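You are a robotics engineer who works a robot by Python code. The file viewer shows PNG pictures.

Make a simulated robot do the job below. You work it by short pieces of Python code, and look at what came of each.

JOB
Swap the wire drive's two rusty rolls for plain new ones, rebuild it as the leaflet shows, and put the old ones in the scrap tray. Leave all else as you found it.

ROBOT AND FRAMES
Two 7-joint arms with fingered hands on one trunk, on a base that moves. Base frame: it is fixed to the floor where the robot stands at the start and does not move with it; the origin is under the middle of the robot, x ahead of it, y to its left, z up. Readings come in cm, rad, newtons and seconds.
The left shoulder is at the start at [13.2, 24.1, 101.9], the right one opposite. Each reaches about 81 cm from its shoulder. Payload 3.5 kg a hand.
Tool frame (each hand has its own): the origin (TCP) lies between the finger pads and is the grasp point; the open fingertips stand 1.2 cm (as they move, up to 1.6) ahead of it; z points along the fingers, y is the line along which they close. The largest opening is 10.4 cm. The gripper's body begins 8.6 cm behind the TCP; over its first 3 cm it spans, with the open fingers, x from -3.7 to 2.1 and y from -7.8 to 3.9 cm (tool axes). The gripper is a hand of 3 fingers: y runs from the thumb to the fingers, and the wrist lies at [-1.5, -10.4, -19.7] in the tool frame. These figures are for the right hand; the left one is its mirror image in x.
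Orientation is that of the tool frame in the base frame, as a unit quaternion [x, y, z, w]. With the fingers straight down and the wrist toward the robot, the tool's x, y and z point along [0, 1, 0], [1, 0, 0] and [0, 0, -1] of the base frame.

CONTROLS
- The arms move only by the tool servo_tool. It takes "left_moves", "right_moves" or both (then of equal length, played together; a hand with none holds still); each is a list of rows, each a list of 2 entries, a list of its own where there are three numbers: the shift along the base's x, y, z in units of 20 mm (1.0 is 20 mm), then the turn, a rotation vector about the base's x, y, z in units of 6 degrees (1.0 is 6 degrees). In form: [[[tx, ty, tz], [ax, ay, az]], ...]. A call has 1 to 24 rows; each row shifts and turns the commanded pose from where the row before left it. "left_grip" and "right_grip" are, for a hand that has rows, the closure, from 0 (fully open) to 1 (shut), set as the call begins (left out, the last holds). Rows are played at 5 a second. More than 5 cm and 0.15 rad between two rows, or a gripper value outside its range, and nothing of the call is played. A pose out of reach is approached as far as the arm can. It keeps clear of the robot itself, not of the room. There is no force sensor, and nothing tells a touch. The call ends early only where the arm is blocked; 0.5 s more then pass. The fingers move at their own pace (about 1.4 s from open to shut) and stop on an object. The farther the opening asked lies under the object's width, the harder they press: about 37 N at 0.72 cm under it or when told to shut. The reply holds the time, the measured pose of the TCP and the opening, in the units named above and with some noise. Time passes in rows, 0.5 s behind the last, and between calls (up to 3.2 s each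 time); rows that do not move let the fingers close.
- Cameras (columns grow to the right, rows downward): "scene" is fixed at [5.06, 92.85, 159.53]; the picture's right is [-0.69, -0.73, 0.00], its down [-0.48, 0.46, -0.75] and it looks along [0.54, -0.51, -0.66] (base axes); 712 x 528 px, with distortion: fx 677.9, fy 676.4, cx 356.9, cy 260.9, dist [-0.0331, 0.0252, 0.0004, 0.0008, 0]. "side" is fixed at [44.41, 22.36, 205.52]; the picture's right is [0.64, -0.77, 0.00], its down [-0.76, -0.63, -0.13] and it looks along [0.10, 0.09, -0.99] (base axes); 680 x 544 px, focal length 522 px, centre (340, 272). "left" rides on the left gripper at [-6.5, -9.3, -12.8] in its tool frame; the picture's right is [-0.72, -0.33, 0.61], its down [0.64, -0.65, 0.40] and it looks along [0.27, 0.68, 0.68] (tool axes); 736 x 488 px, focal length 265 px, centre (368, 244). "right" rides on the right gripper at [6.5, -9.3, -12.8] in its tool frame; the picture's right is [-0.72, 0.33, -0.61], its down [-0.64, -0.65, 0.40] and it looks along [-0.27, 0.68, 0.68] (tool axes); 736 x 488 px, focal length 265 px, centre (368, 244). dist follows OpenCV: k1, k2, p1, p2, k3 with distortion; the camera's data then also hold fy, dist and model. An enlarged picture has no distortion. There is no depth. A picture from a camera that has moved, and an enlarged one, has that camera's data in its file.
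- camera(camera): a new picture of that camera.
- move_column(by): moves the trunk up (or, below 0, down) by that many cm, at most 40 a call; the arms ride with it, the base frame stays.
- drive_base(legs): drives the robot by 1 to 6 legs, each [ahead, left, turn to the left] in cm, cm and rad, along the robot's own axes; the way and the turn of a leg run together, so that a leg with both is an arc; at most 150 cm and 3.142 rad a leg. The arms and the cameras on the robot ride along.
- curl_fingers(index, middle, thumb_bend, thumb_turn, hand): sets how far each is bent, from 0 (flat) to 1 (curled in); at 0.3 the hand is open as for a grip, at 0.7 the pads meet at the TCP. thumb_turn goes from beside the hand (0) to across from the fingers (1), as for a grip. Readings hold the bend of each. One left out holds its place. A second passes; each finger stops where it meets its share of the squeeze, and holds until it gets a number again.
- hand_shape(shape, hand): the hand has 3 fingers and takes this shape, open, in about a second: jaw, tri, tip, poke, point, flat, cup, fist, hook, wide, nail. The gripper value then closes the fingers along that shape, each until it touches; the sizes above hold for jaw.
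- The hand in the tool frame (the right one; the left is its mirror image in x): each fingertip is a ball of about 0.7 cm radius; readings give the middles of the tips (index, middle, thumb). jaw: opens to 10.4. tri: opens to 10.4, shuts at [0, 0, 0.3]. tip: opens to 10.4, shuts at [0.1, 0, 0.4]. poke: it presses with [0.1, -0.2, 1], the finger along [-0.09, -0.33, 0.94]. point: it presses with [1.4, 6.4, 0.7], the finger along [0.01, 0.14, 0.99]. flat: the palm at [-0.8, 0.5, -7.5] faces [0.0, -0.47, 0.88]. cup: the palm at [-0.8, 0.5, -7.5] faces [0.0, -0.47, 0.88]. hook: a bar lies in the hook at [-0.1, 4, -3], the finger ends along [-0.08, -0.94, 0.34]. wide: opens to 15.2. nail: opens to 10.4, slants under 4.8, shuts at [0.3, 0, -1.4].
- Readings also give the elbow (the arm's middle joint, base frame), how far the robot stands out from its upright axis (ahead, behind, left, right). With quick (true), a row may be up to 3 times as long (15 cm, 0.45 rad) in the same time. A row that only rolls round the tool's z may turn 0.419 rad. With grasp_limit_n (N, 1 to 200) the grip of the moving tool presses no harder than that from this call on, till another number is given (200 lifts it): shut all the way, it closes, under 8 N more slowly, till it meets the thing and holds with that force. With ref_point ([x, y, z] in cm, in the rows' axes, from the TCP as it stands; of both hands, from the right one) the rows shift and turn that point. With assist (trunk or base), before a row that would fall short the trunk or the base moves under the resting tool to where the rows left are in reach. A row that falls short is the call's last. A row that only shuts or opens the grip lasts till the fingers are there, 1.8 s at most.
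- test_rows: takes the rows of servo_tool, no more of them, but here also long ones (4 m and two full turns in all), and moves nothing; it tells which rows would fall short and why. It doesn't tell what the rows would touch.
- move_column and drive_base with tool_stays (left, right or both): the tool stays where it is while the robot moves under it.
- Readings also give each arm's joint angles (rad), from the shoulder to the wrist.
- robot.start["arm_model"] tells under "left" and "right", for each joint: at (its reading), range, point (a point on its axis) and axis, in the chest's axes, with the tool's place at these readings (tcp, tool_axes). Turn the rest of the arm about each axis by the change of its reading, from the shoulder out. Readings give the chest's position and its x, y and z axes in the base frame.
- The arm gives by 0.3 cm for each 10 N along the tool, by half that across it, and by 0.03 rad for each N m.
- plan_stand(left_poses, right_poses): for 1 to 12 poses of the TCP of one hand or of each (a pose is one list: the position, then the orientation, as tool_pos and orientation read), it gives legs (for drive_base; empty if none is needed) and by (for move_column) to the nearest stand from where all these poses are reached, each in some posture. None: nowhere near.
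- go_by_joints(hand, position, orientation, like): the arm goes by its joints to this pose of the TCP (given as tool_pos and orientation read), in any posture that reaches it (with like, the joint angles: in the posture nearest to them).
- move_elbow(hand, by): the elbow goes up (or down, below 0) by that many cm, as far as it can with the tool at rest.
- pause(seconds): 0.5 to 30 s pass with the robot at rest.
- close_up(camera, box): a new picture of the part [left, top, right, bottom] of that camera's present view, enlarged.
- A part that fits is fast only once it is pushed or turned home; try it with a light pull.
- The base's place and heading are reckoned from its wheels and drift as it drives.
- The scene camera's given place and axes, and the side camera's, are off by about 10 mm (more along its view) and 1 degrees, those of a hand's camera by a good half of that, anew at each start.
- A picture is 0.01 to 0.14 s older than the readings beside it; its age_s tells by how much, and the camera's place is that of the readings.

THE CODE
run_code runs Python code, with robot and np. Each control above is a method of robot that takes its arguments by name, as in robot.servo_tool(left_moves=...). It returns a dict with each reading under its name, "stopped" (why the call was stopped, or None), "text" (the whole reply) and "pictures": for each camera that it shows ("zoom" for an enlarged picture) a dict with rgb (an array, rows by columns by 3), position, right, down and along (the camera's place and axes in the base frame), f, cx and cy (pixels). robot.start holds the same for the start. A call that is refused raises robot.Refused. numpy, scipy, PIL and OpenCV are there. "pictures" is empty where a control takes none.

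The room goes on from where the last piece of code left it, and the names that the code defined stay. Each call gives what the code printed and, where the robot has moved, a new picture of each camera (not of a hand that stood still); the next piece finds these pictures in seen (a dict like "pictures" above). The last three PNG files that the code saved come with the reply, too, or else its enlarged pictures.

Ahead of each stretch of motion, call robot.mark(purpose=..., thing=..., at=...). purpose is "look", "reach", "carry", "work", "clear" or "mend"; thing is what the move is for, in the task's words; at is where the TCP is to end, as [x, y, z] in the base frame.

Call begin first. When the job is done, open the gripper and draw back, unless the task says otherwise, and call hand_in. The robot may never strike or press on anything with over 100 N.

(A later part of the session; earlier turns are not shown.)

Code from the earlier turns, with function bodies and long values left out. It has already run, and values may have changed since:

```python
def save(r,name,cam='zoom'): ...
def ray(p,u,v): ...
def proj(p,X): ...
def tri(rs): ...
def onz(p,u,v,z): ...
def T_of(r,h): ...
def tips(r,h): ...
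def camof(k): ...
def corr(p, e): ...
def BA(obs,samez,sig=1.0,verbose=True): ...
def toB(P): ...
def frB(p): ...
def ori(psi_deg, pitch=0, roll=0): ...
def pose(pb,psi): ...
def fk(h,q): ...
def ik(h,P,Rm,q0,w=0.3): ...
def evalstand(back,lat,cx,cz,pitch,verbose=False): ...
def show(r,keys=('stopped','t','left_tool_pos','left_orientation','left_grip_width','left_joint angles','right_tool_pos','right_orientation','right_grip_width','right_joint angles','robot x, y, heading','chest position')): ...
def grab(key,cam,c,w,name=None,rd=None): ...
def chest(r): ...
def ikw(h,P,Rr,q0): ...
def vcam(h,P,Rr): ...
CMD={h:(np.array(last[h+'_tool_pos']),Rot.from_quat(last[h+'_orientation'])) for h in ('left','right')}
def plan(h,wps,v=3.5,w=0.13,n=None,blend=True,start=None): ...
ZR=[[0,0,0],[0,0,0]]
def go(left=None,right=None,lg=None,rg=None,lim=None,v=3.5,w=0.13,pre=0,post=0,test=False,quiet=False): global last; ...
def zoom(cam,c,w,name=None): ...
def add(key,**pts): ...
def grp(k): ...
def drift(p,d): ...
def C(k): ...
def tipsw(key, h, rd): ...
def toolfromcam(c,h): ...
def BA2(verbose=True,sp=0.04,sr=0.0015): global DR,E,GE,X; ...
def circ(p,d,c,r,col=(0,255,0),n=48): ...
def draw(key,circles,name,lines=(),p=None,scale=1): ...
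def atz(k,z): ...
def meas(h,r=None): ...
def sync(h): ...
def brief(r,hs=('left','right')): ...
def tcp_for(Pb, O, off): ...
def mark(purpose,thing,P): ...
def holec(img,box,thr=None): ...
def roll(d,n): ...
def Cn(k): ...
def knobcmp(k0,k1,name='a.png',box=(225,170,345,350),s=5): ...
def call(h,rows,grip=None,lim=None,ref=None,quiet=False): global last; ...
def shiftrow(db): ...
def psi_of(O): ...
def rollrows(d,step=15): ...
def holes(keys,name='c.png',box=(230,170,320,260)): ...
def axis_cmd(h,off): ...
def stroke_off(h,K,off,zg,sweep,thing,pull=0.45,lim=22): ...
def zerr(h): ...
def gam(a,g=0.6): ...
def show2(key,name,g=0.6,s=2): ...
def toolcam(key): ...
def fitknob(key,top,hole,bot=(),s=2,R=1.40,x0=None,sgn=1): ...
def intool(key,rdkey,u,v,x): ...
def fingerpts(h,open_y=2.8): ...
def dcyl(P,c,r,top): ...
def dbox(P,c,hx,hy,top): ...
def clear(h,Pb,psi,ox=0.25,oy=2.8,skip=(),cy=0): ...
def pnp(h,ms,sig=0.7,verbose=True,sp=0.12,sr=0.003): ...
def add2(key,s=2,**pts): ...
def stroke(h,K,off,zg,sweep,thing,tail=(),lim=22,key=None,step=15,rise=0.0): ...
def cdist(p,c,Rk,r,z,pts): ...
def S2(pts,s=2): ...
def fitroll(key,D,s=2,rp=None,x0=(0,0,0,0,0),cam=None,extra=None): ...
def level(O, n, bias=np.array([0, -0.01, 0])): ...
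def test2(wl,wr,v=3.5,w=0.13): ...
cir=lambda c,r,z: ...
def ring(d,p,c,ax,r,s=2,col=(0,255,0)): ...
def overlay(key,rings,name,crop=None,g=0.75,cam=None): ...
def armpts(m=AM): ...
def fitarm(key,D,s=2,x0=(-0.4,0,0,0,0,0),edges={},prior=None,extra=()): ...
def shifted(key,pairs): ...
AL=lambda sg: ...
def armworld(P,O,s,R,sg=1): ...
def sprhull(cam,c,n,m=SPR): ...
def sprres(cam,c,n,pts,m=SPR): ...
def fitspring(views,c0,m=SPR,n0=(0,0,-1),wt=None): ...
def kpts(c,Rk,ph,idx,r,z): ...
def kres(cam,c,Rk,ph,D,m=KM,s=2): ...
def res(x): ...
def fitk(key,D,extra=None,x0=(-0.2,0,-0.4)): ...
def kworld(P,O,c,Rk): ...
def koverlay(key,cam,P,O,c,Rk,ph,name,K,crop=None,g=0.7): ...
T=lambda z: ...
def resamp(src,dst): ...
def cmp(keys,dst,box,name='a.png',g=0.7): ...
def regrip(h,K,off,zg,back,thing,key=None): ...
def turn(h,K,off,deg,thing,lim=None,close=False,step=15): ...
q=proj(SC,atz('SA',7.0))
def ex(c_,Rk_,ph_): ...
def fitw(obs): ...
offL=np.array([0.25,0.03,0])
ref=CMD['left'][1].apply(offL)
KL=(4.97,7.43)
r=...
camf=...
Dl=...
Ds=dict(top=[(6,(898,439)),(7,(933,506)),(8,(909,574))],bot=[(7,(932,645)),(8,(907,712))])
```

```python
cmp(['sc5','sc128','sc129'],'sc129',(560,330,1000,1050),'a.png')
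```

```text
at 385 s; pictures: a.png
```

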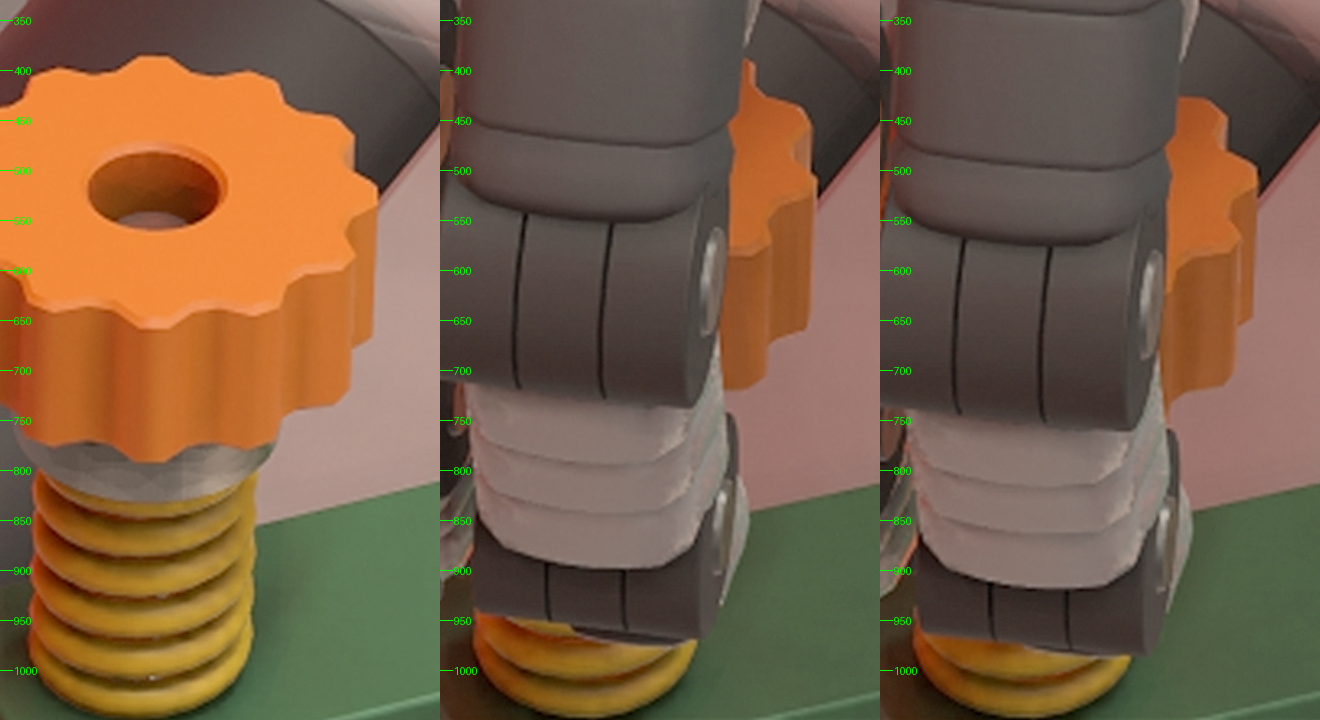

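```python
r=turn('left',KL,offL,-210,'left orange knob',lim=14,close=True)
grab('l120','left',(368,297),123); grab('sc130','scene',q,60)
show2('l117','a.png'); show2('l120','b.png'); cmp(['sc5','sc130'],'sc130',(420,330,1000,1050),'c.png')
```

```text
left t 390.1 B [4.52 7.47 6.71] err [-0.22 -0.05 -0.07] rd [-0.21 -0.03 -0.17] deg [-0.83  0.12  0.05] w 1.85 tips [[-0.6, 1.47, 0.32], [1.16, 1.59, 0.3], [-0.09, -1.79, 0.26]] q [ 1.58  0.52 -1.63  1.13  2.19 -1.24 -1.37]
at 390 s; pictures: scene, left, side, a.png, b.png, c.png
```

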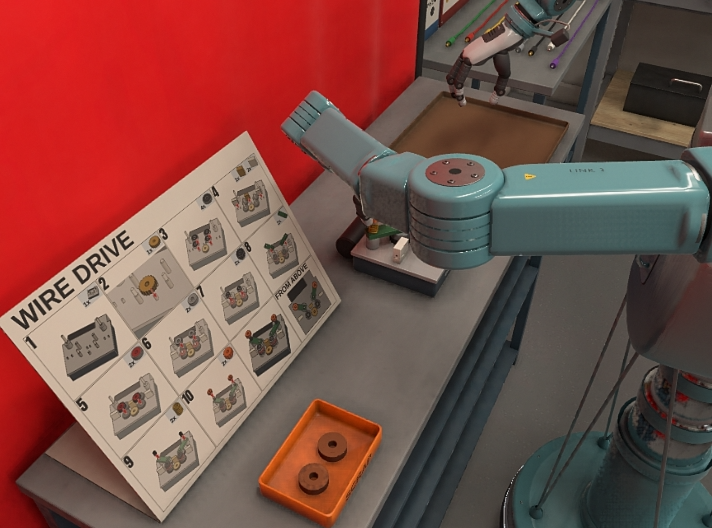

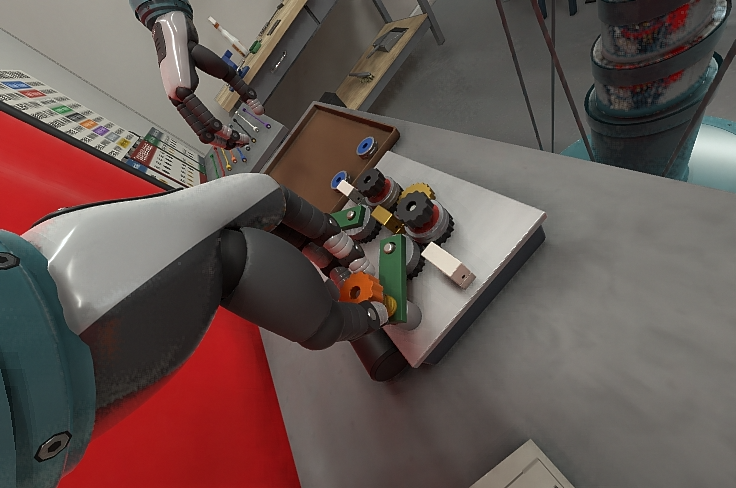

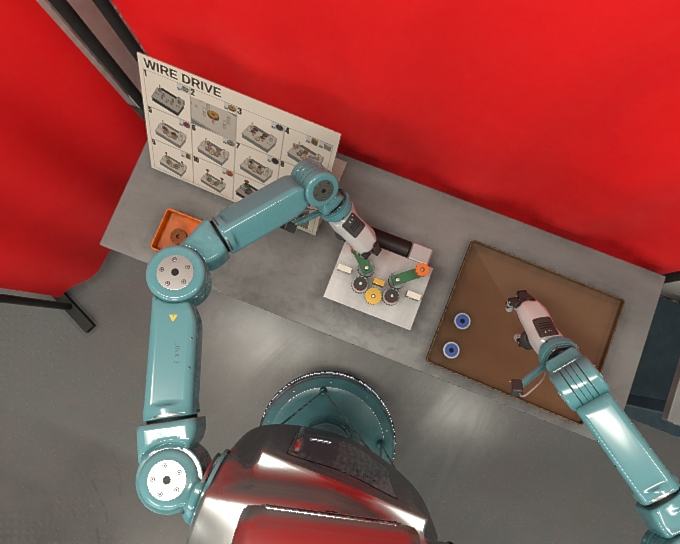

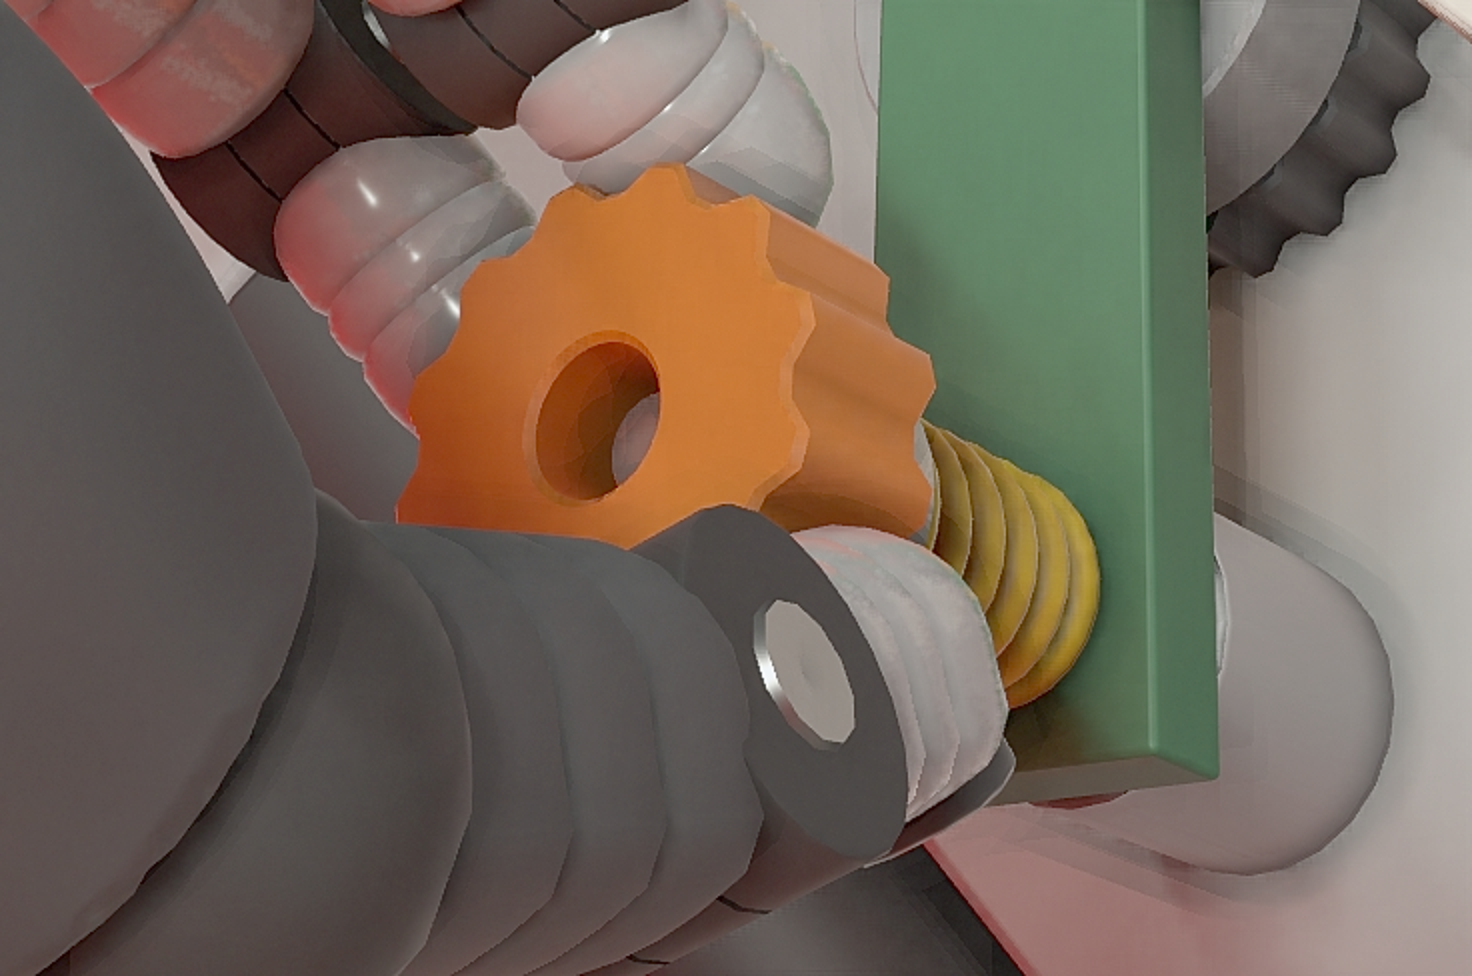

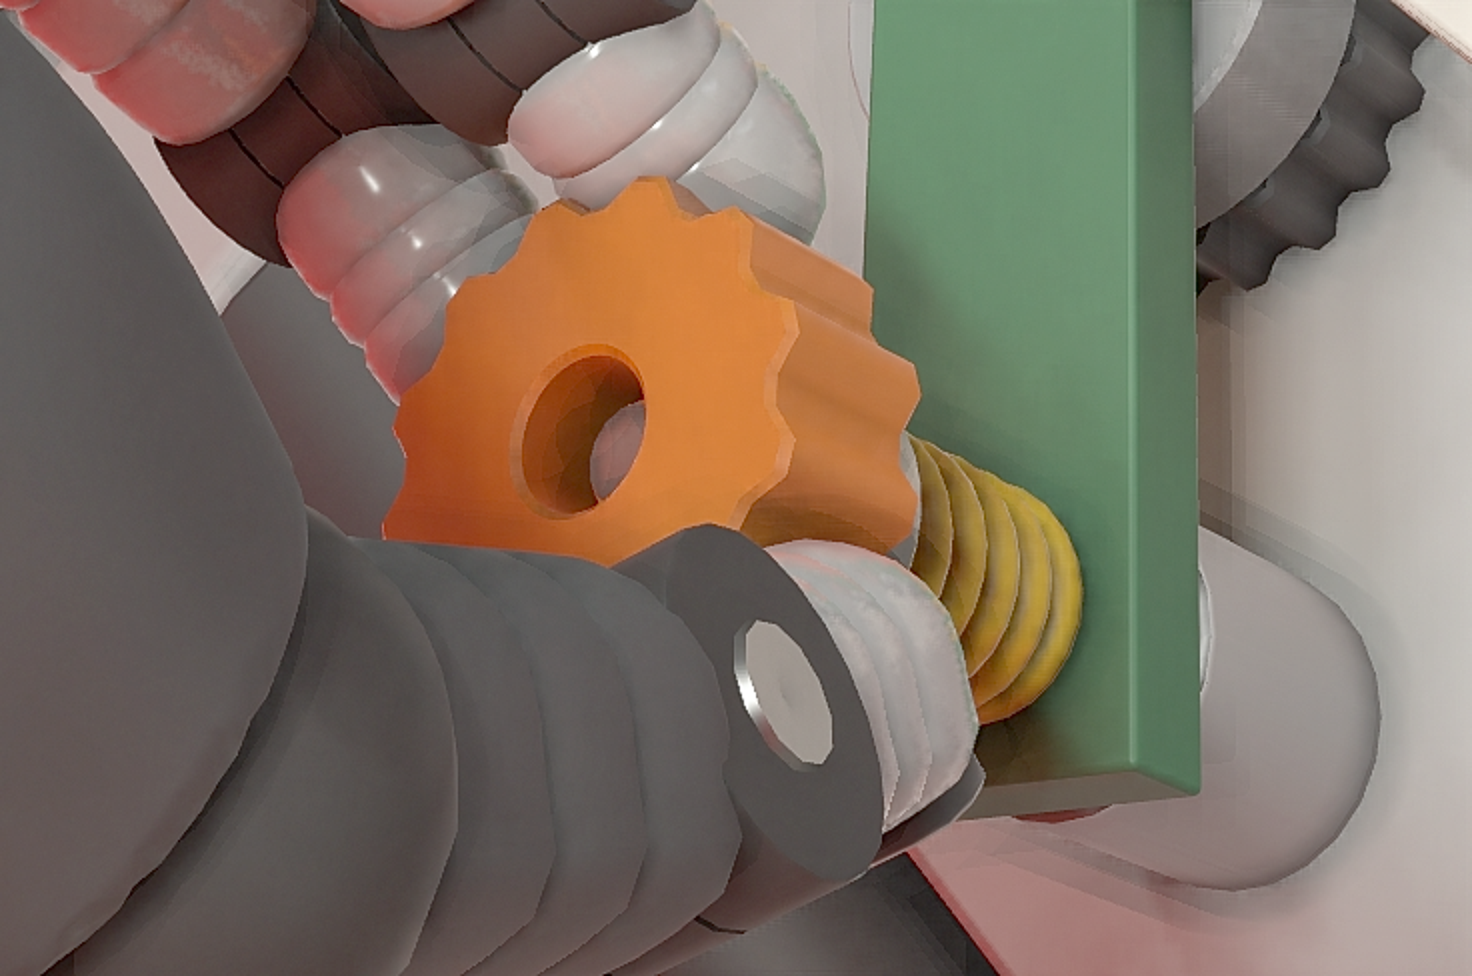

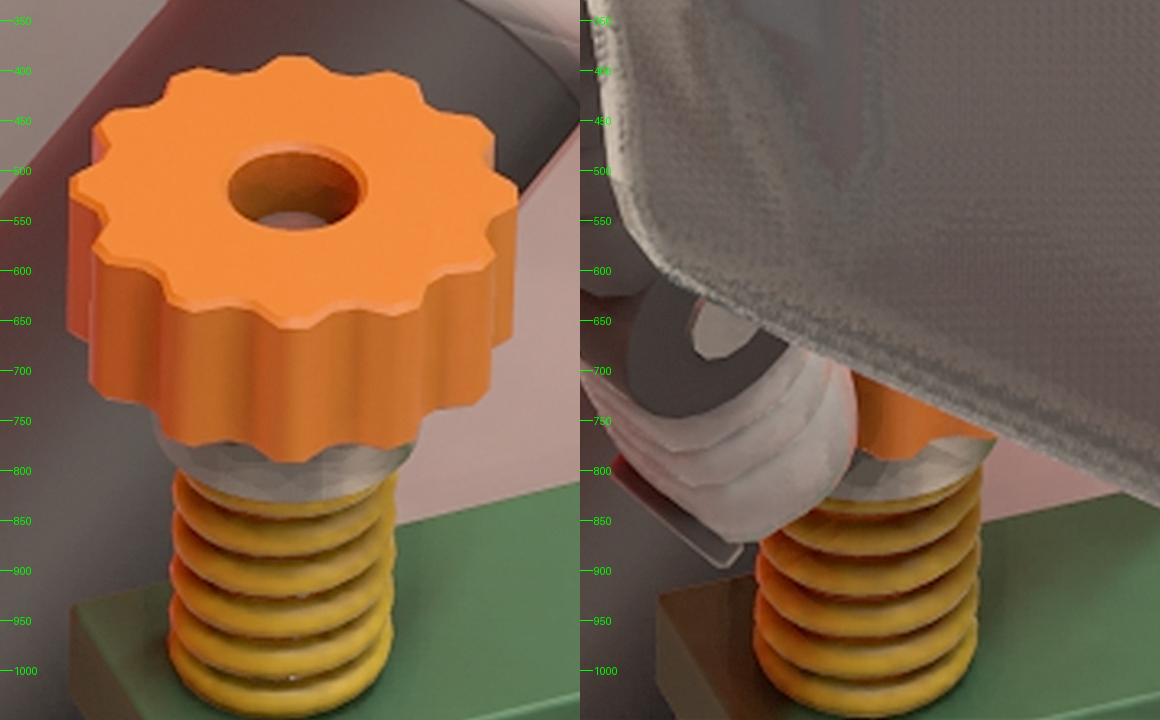

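```python
r=regrip('left',KL,offL,6.74,175,'left orange knob',key='l121')
grab('sc131','scene',q,60)
r=turn('left',KL,offL,-100,'left orange knob',lim=16,close=True,step=12.5)
grab('l122','left',(368,297),123); grab('sc132','scene',q,60)
show2('l121','a.png'); show2('l122','b.png'); cmp(['sc5','sc131','sc132'],'sc130',(460,330,960,1050),'c.png')
```

```text
left t 397.6 B [4.77 7.02 6.64] err [-0.04 -0.21 -0.1 ] rd [-0.17 -0.12 -0.23] deg [ 0.   -0.59 -0.17] w 1.8 tips [[-0.51, 1.46, 0.4], [1.08, 1.59, 0.28], [-0.15, -1.82, 0.3]] q [ 1.85  0.68 -2.04  1.82  1.06 -0.7   0.92]
at 398 s; pictures: scene, left, side, a.png, b.png, c.png
```

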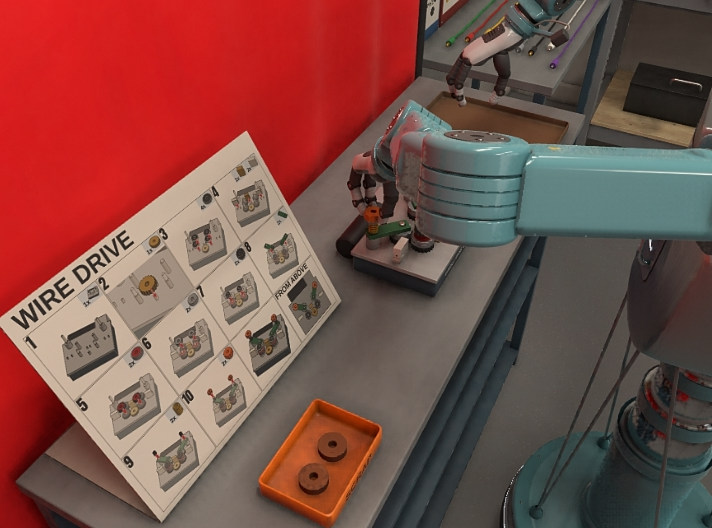

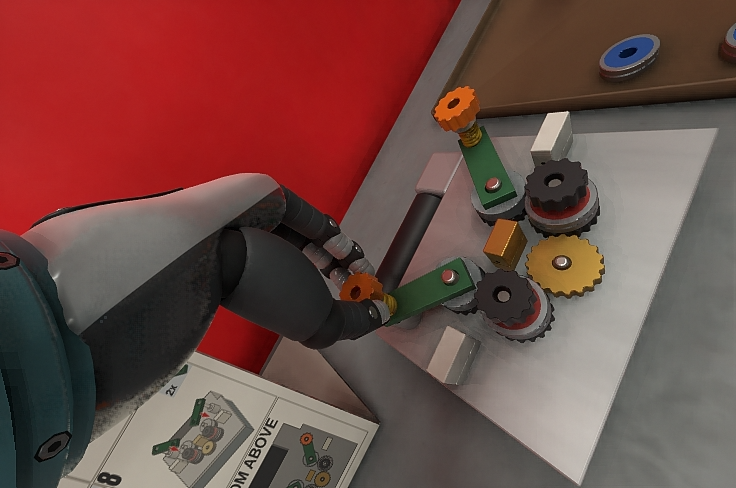

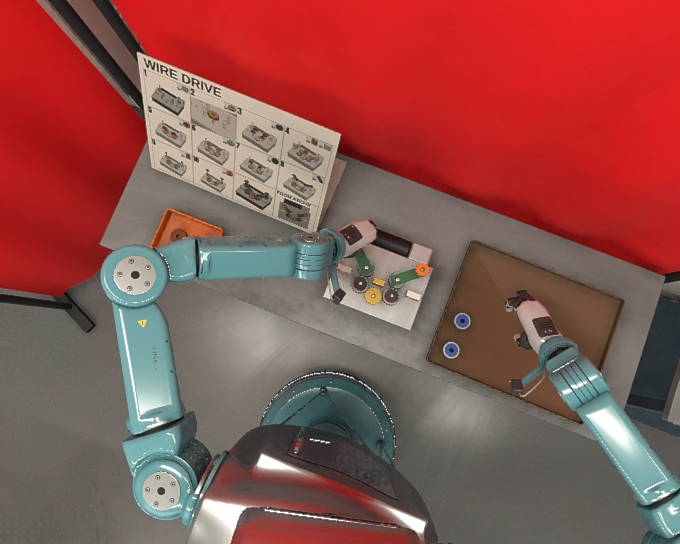

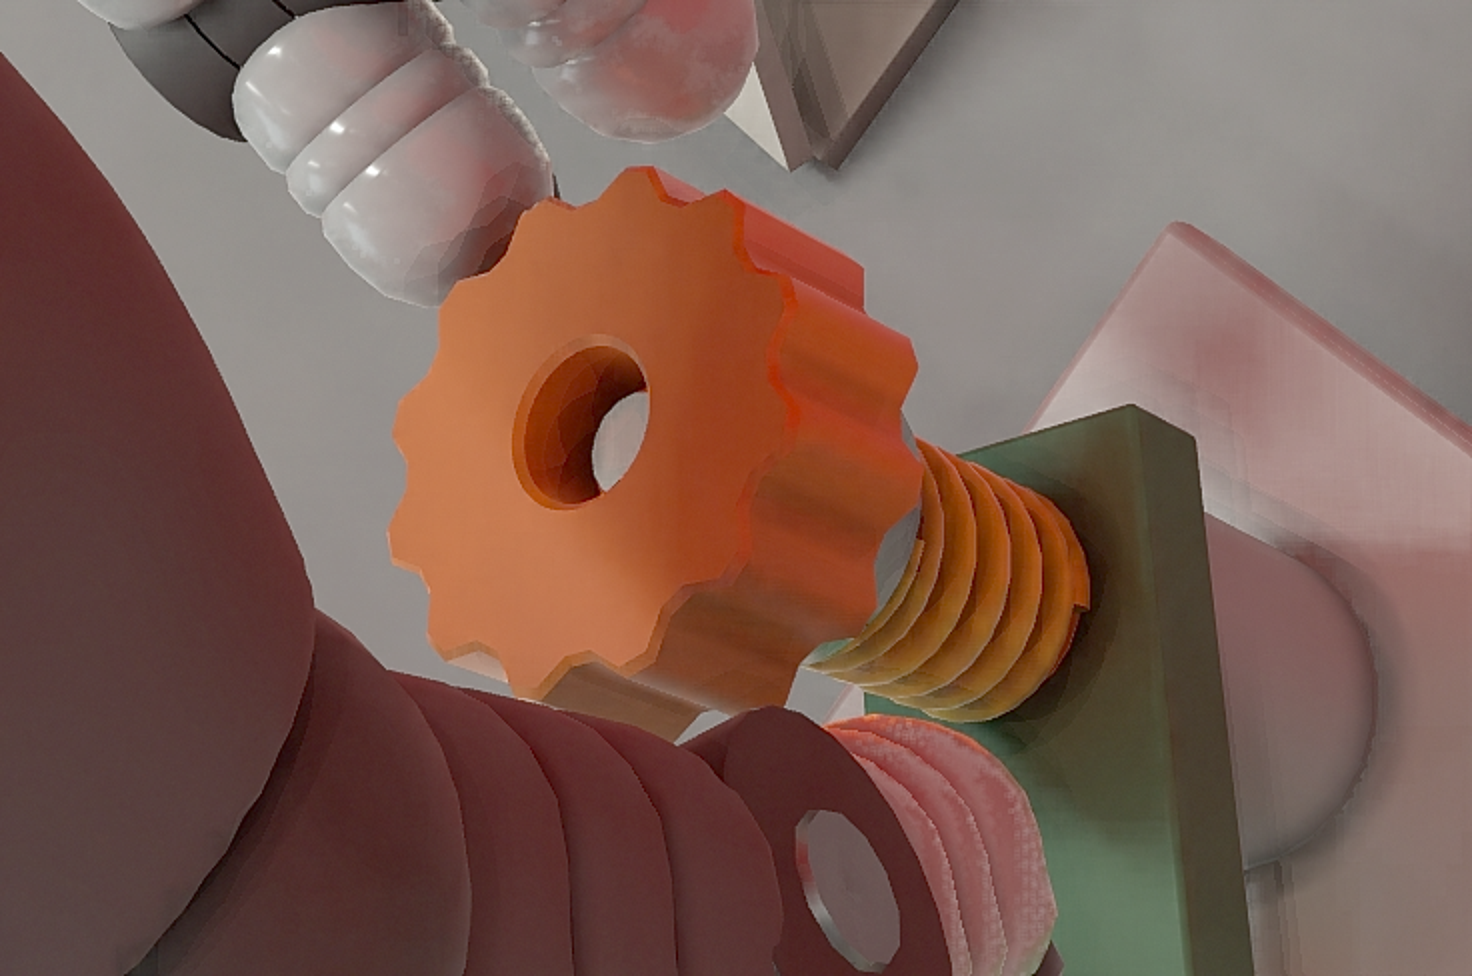

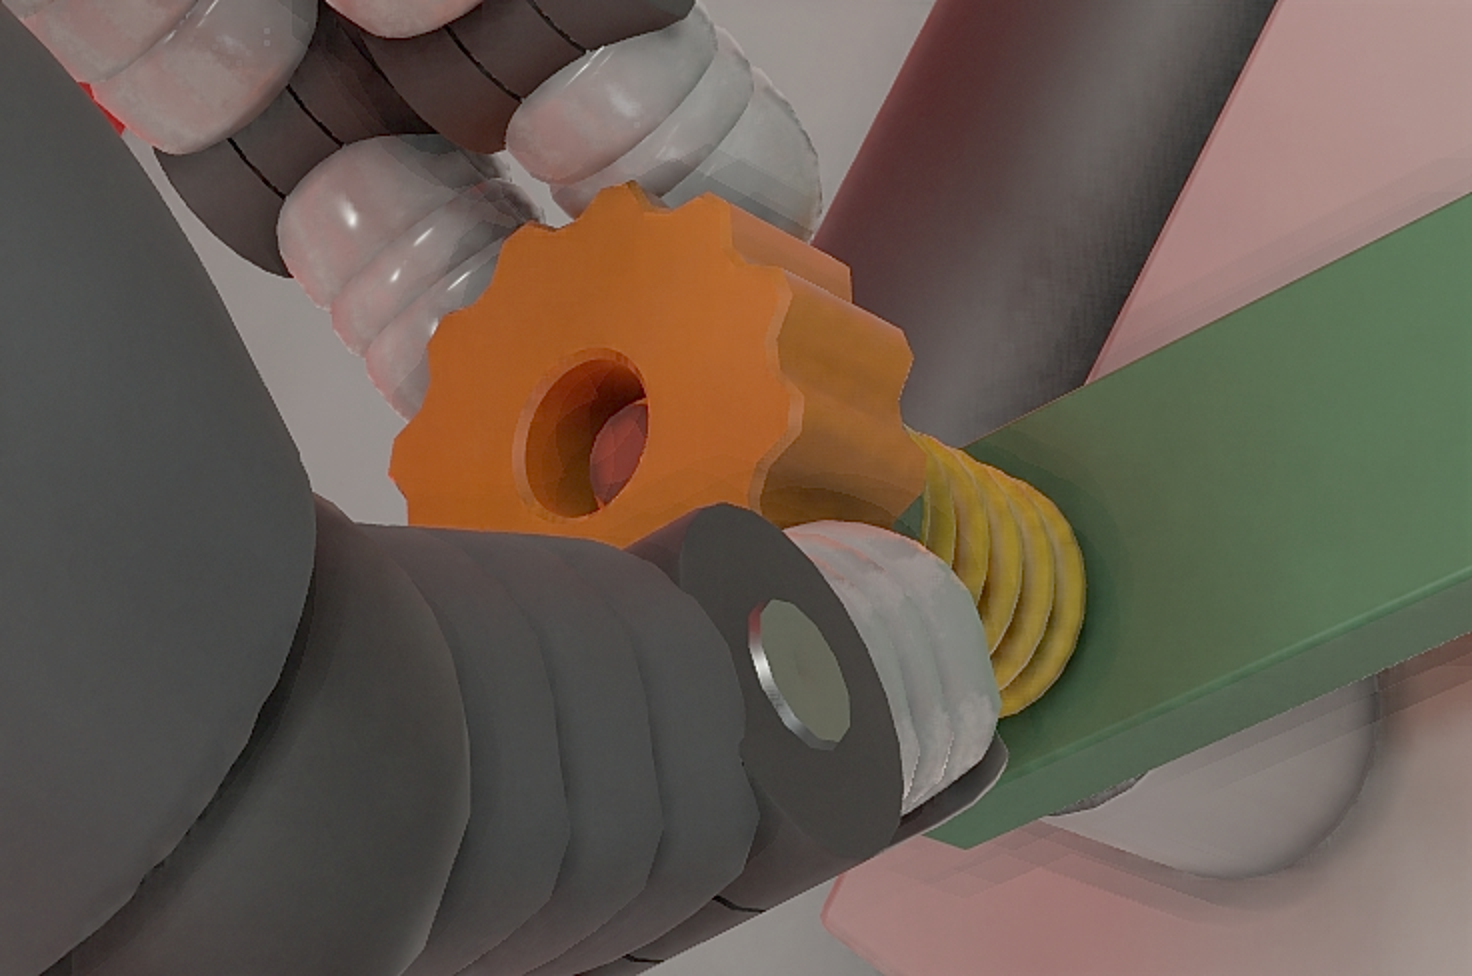

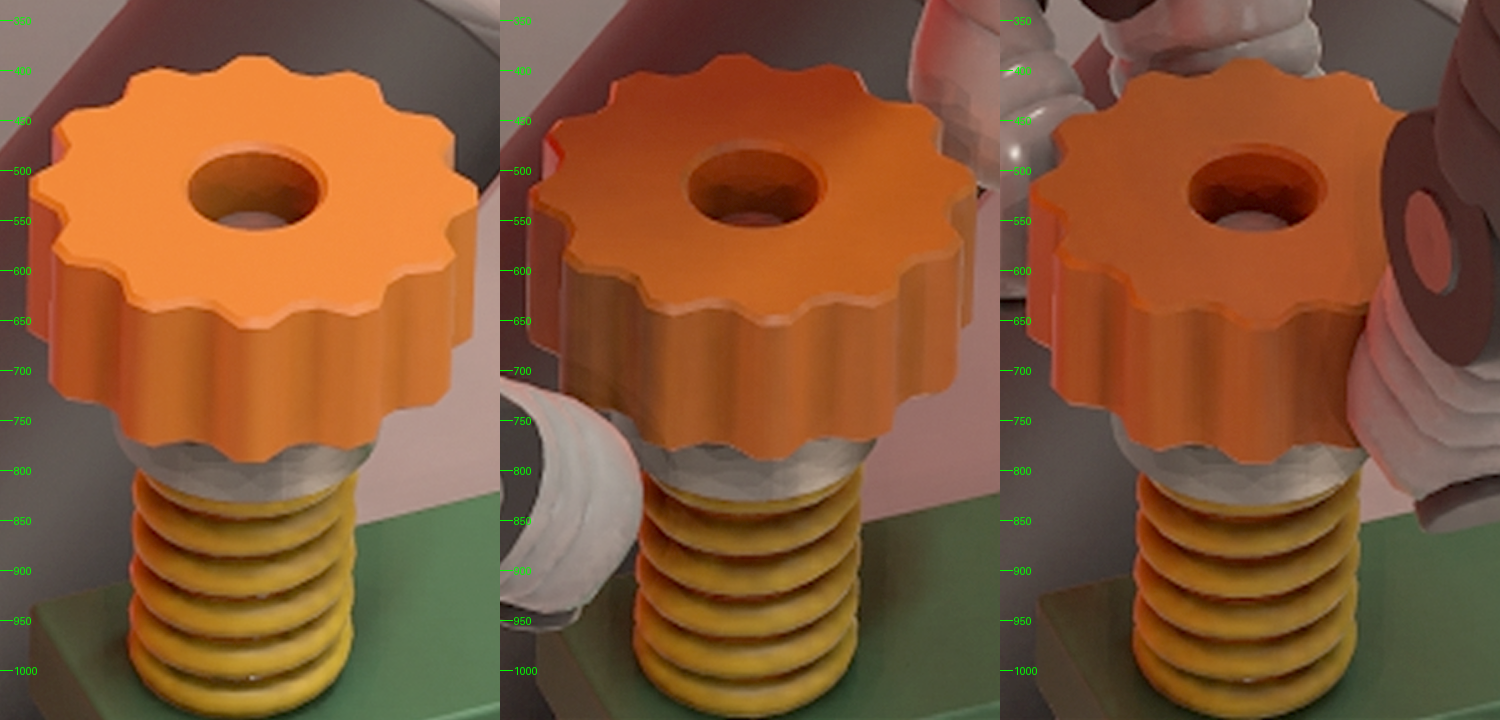

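```python
r=turn('left',KL,offL,-20,'left orange knob',lim=20,step=7)
grab('l123','left',(368,297),123); grab('sc133','scene',q,60)
knobcmp('l122','l123','a.png',box=(170,60,520,360),s=2); cmp(['sc5','sc132','sc133'],'sc130',(460,330,960,1050),'c.png')
```

```text
left t 398.9 B [4.68 7.12 6.68] err [-0.08 -0.18 -0.06] rd [-0.15 -0.08 -0.19] deg [-0.12 -0.25  0.21] w 1.69 tips [[-0.81, 1.44, 0.36], [1.27, 1.56, 0.32], [-0.2, -1.64, 0.26]] q [ 1.87  0.68 -2.09  1.7   1.56 -0.52  0.18]
at 399 s; pictures: scene, left, side, a.png, c.png
```

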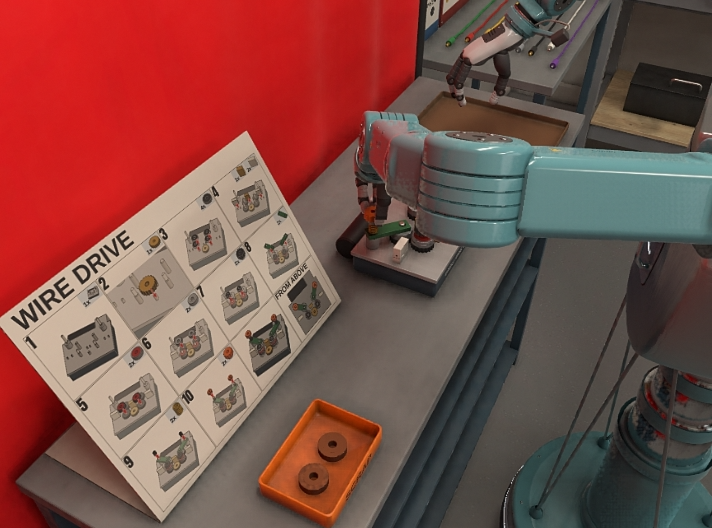

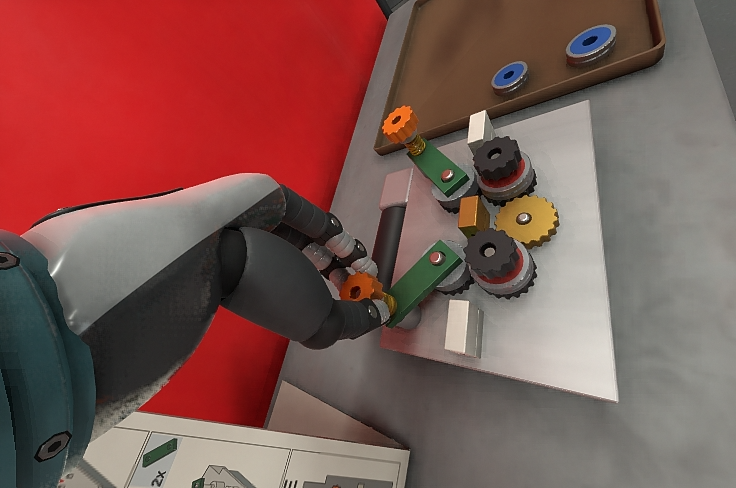

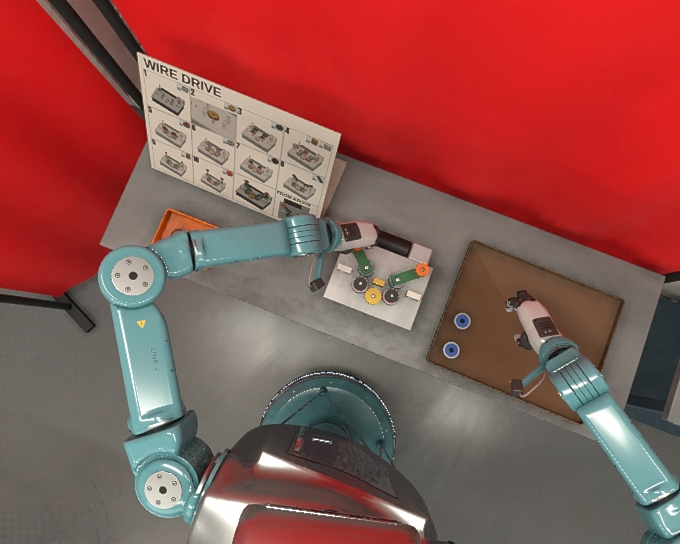

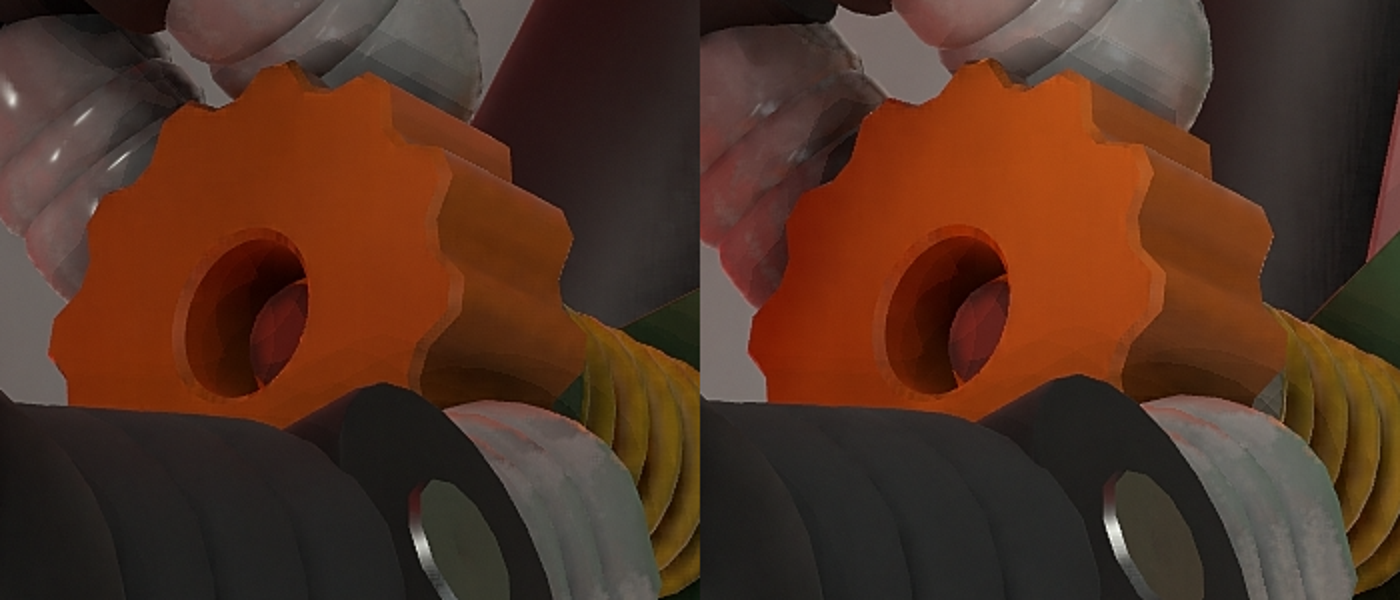

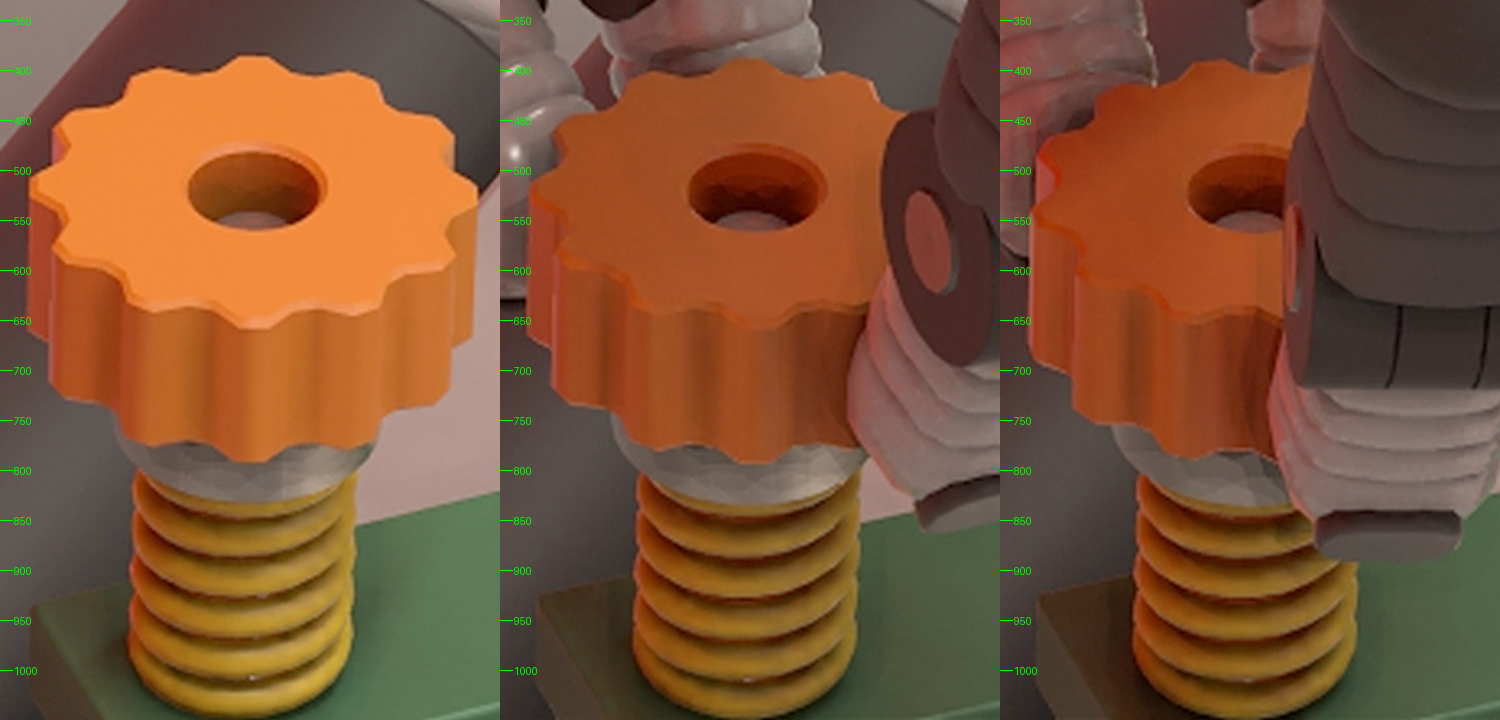

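```python
r=turn('left',KL,offL,-45,'left orange knob',lim=20,step=9)
grab('l124','left',(368,297),123); grab('sc134','scene',q,60)
knobcmp('l123','l124','a.png',box=(170,60,520,360),s=2); cmp(['sc5','sc133','sc134'],'sc130',(460,330,960,1050),'c.png')
```

```text
left t 400.2 B [4.58 7.4  6.69] err [-0.14 -0.08 -0.05] rd [-0.17 -0.12 -0.18] deg [-0.76  0.18  0.42] w 1.57 tips [[-0.75, 1.33, 0.43], [1.27, 1.56, 0.32], [-0.77, -1.58, 0.26]] q [ 1.59  0.58 -1.68  1.25  2.16 -1.08 -1.18]
at 400 s; pictures: scene, left, side, a.png, c.png
```

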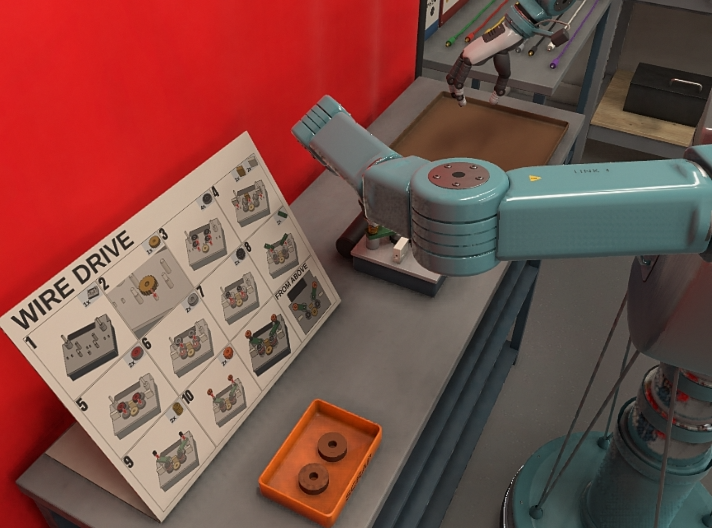

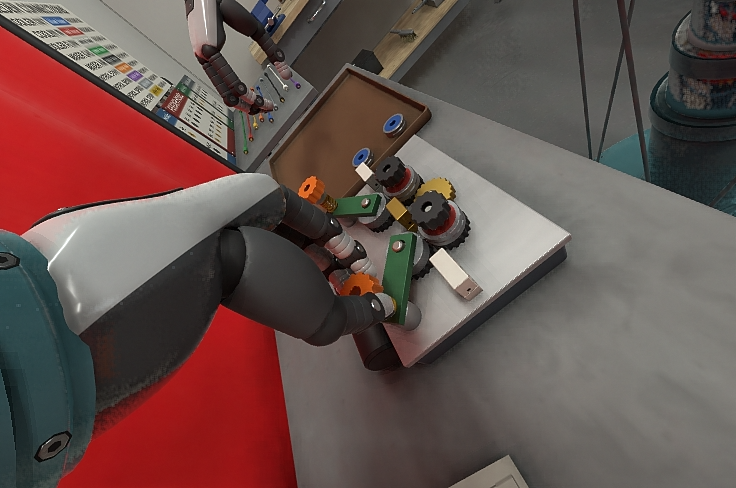

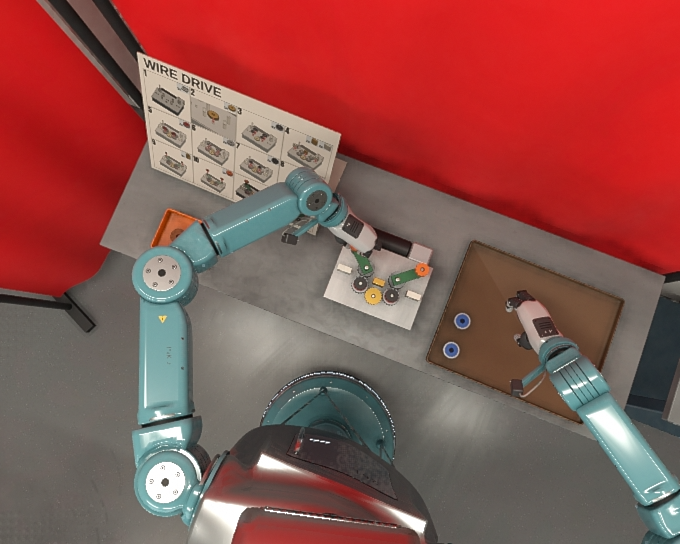

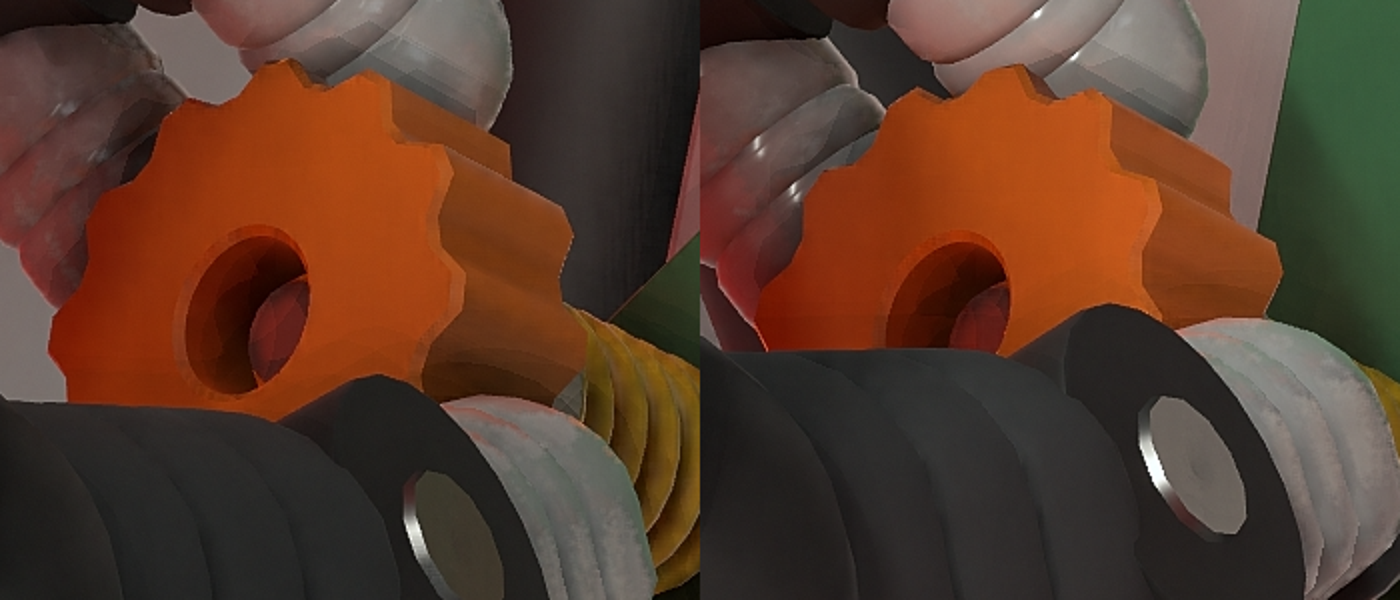

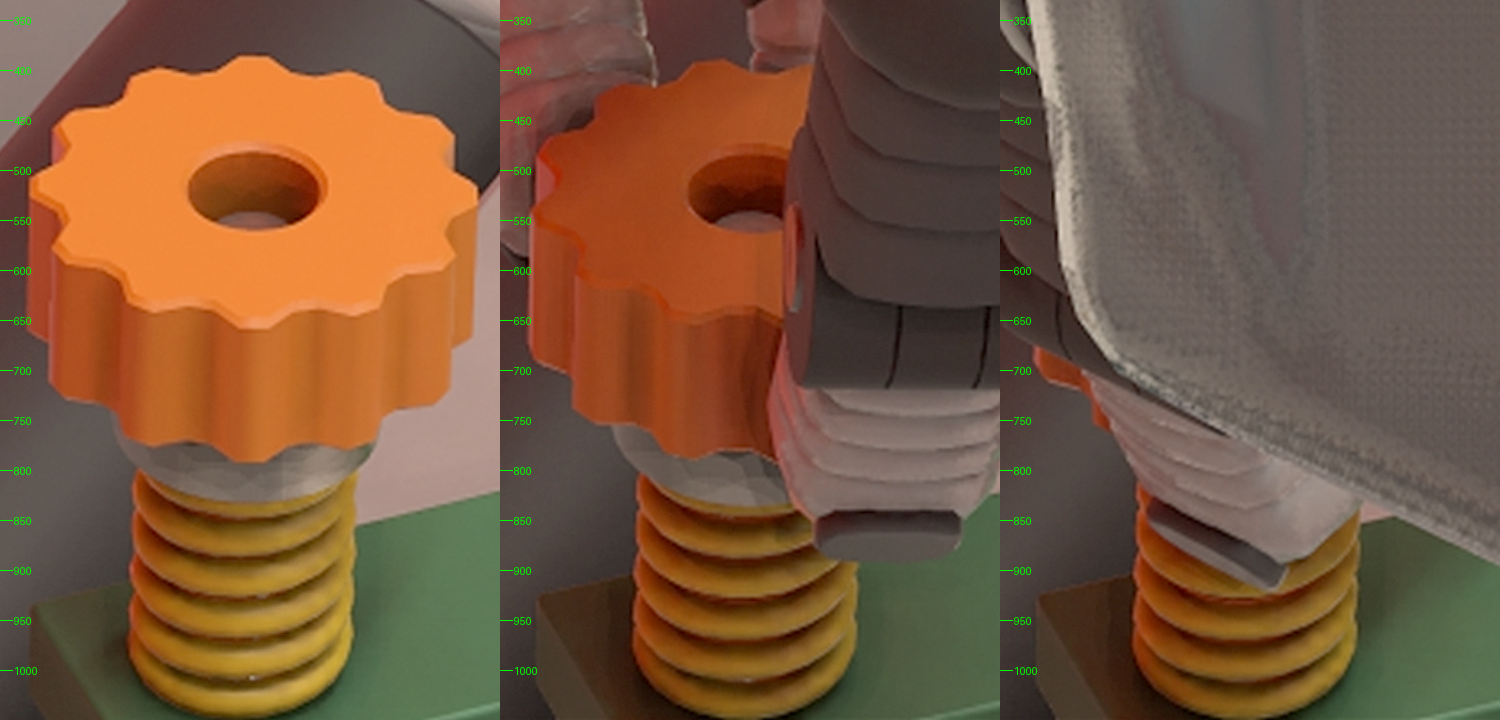

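```python
z0=zerr('left')
mark('work','left orange knob',CMD['left'][0]+[0,0,0.3])
r=call('left',[shiftrow([0,0,0.15])]*2)
grab('l125','left',(368,297),123); grab('sc135','scene',q,60)
print(round(z0,2),round(zerr('left'),2))
knobcmp('l124','l125','a.png',box=(170,60,620,400),s=2); cmp(['sc133','sc134','sc135'],'sc130',(460,330,960,1050),'c.png')
```

```text
left t 401.2 B [4.62 7.37 6.58] err [-0.1  -0.11 -0.46] rd [-0.21 -0.07 -0.46] deg [-0.32 -0.19  0.48] w 1.53 tips [[-0.63, 1.46, 0.47], [1.18, 1.53, 0.39], [-0.59, -1.49, 0.21]] q [ 1.63  0.58 -1.72  1.26  2.19 -1.06 -1.18]
-0.12 -0.46
at 401 s; pictures: scene, side, a.png, c.png
```

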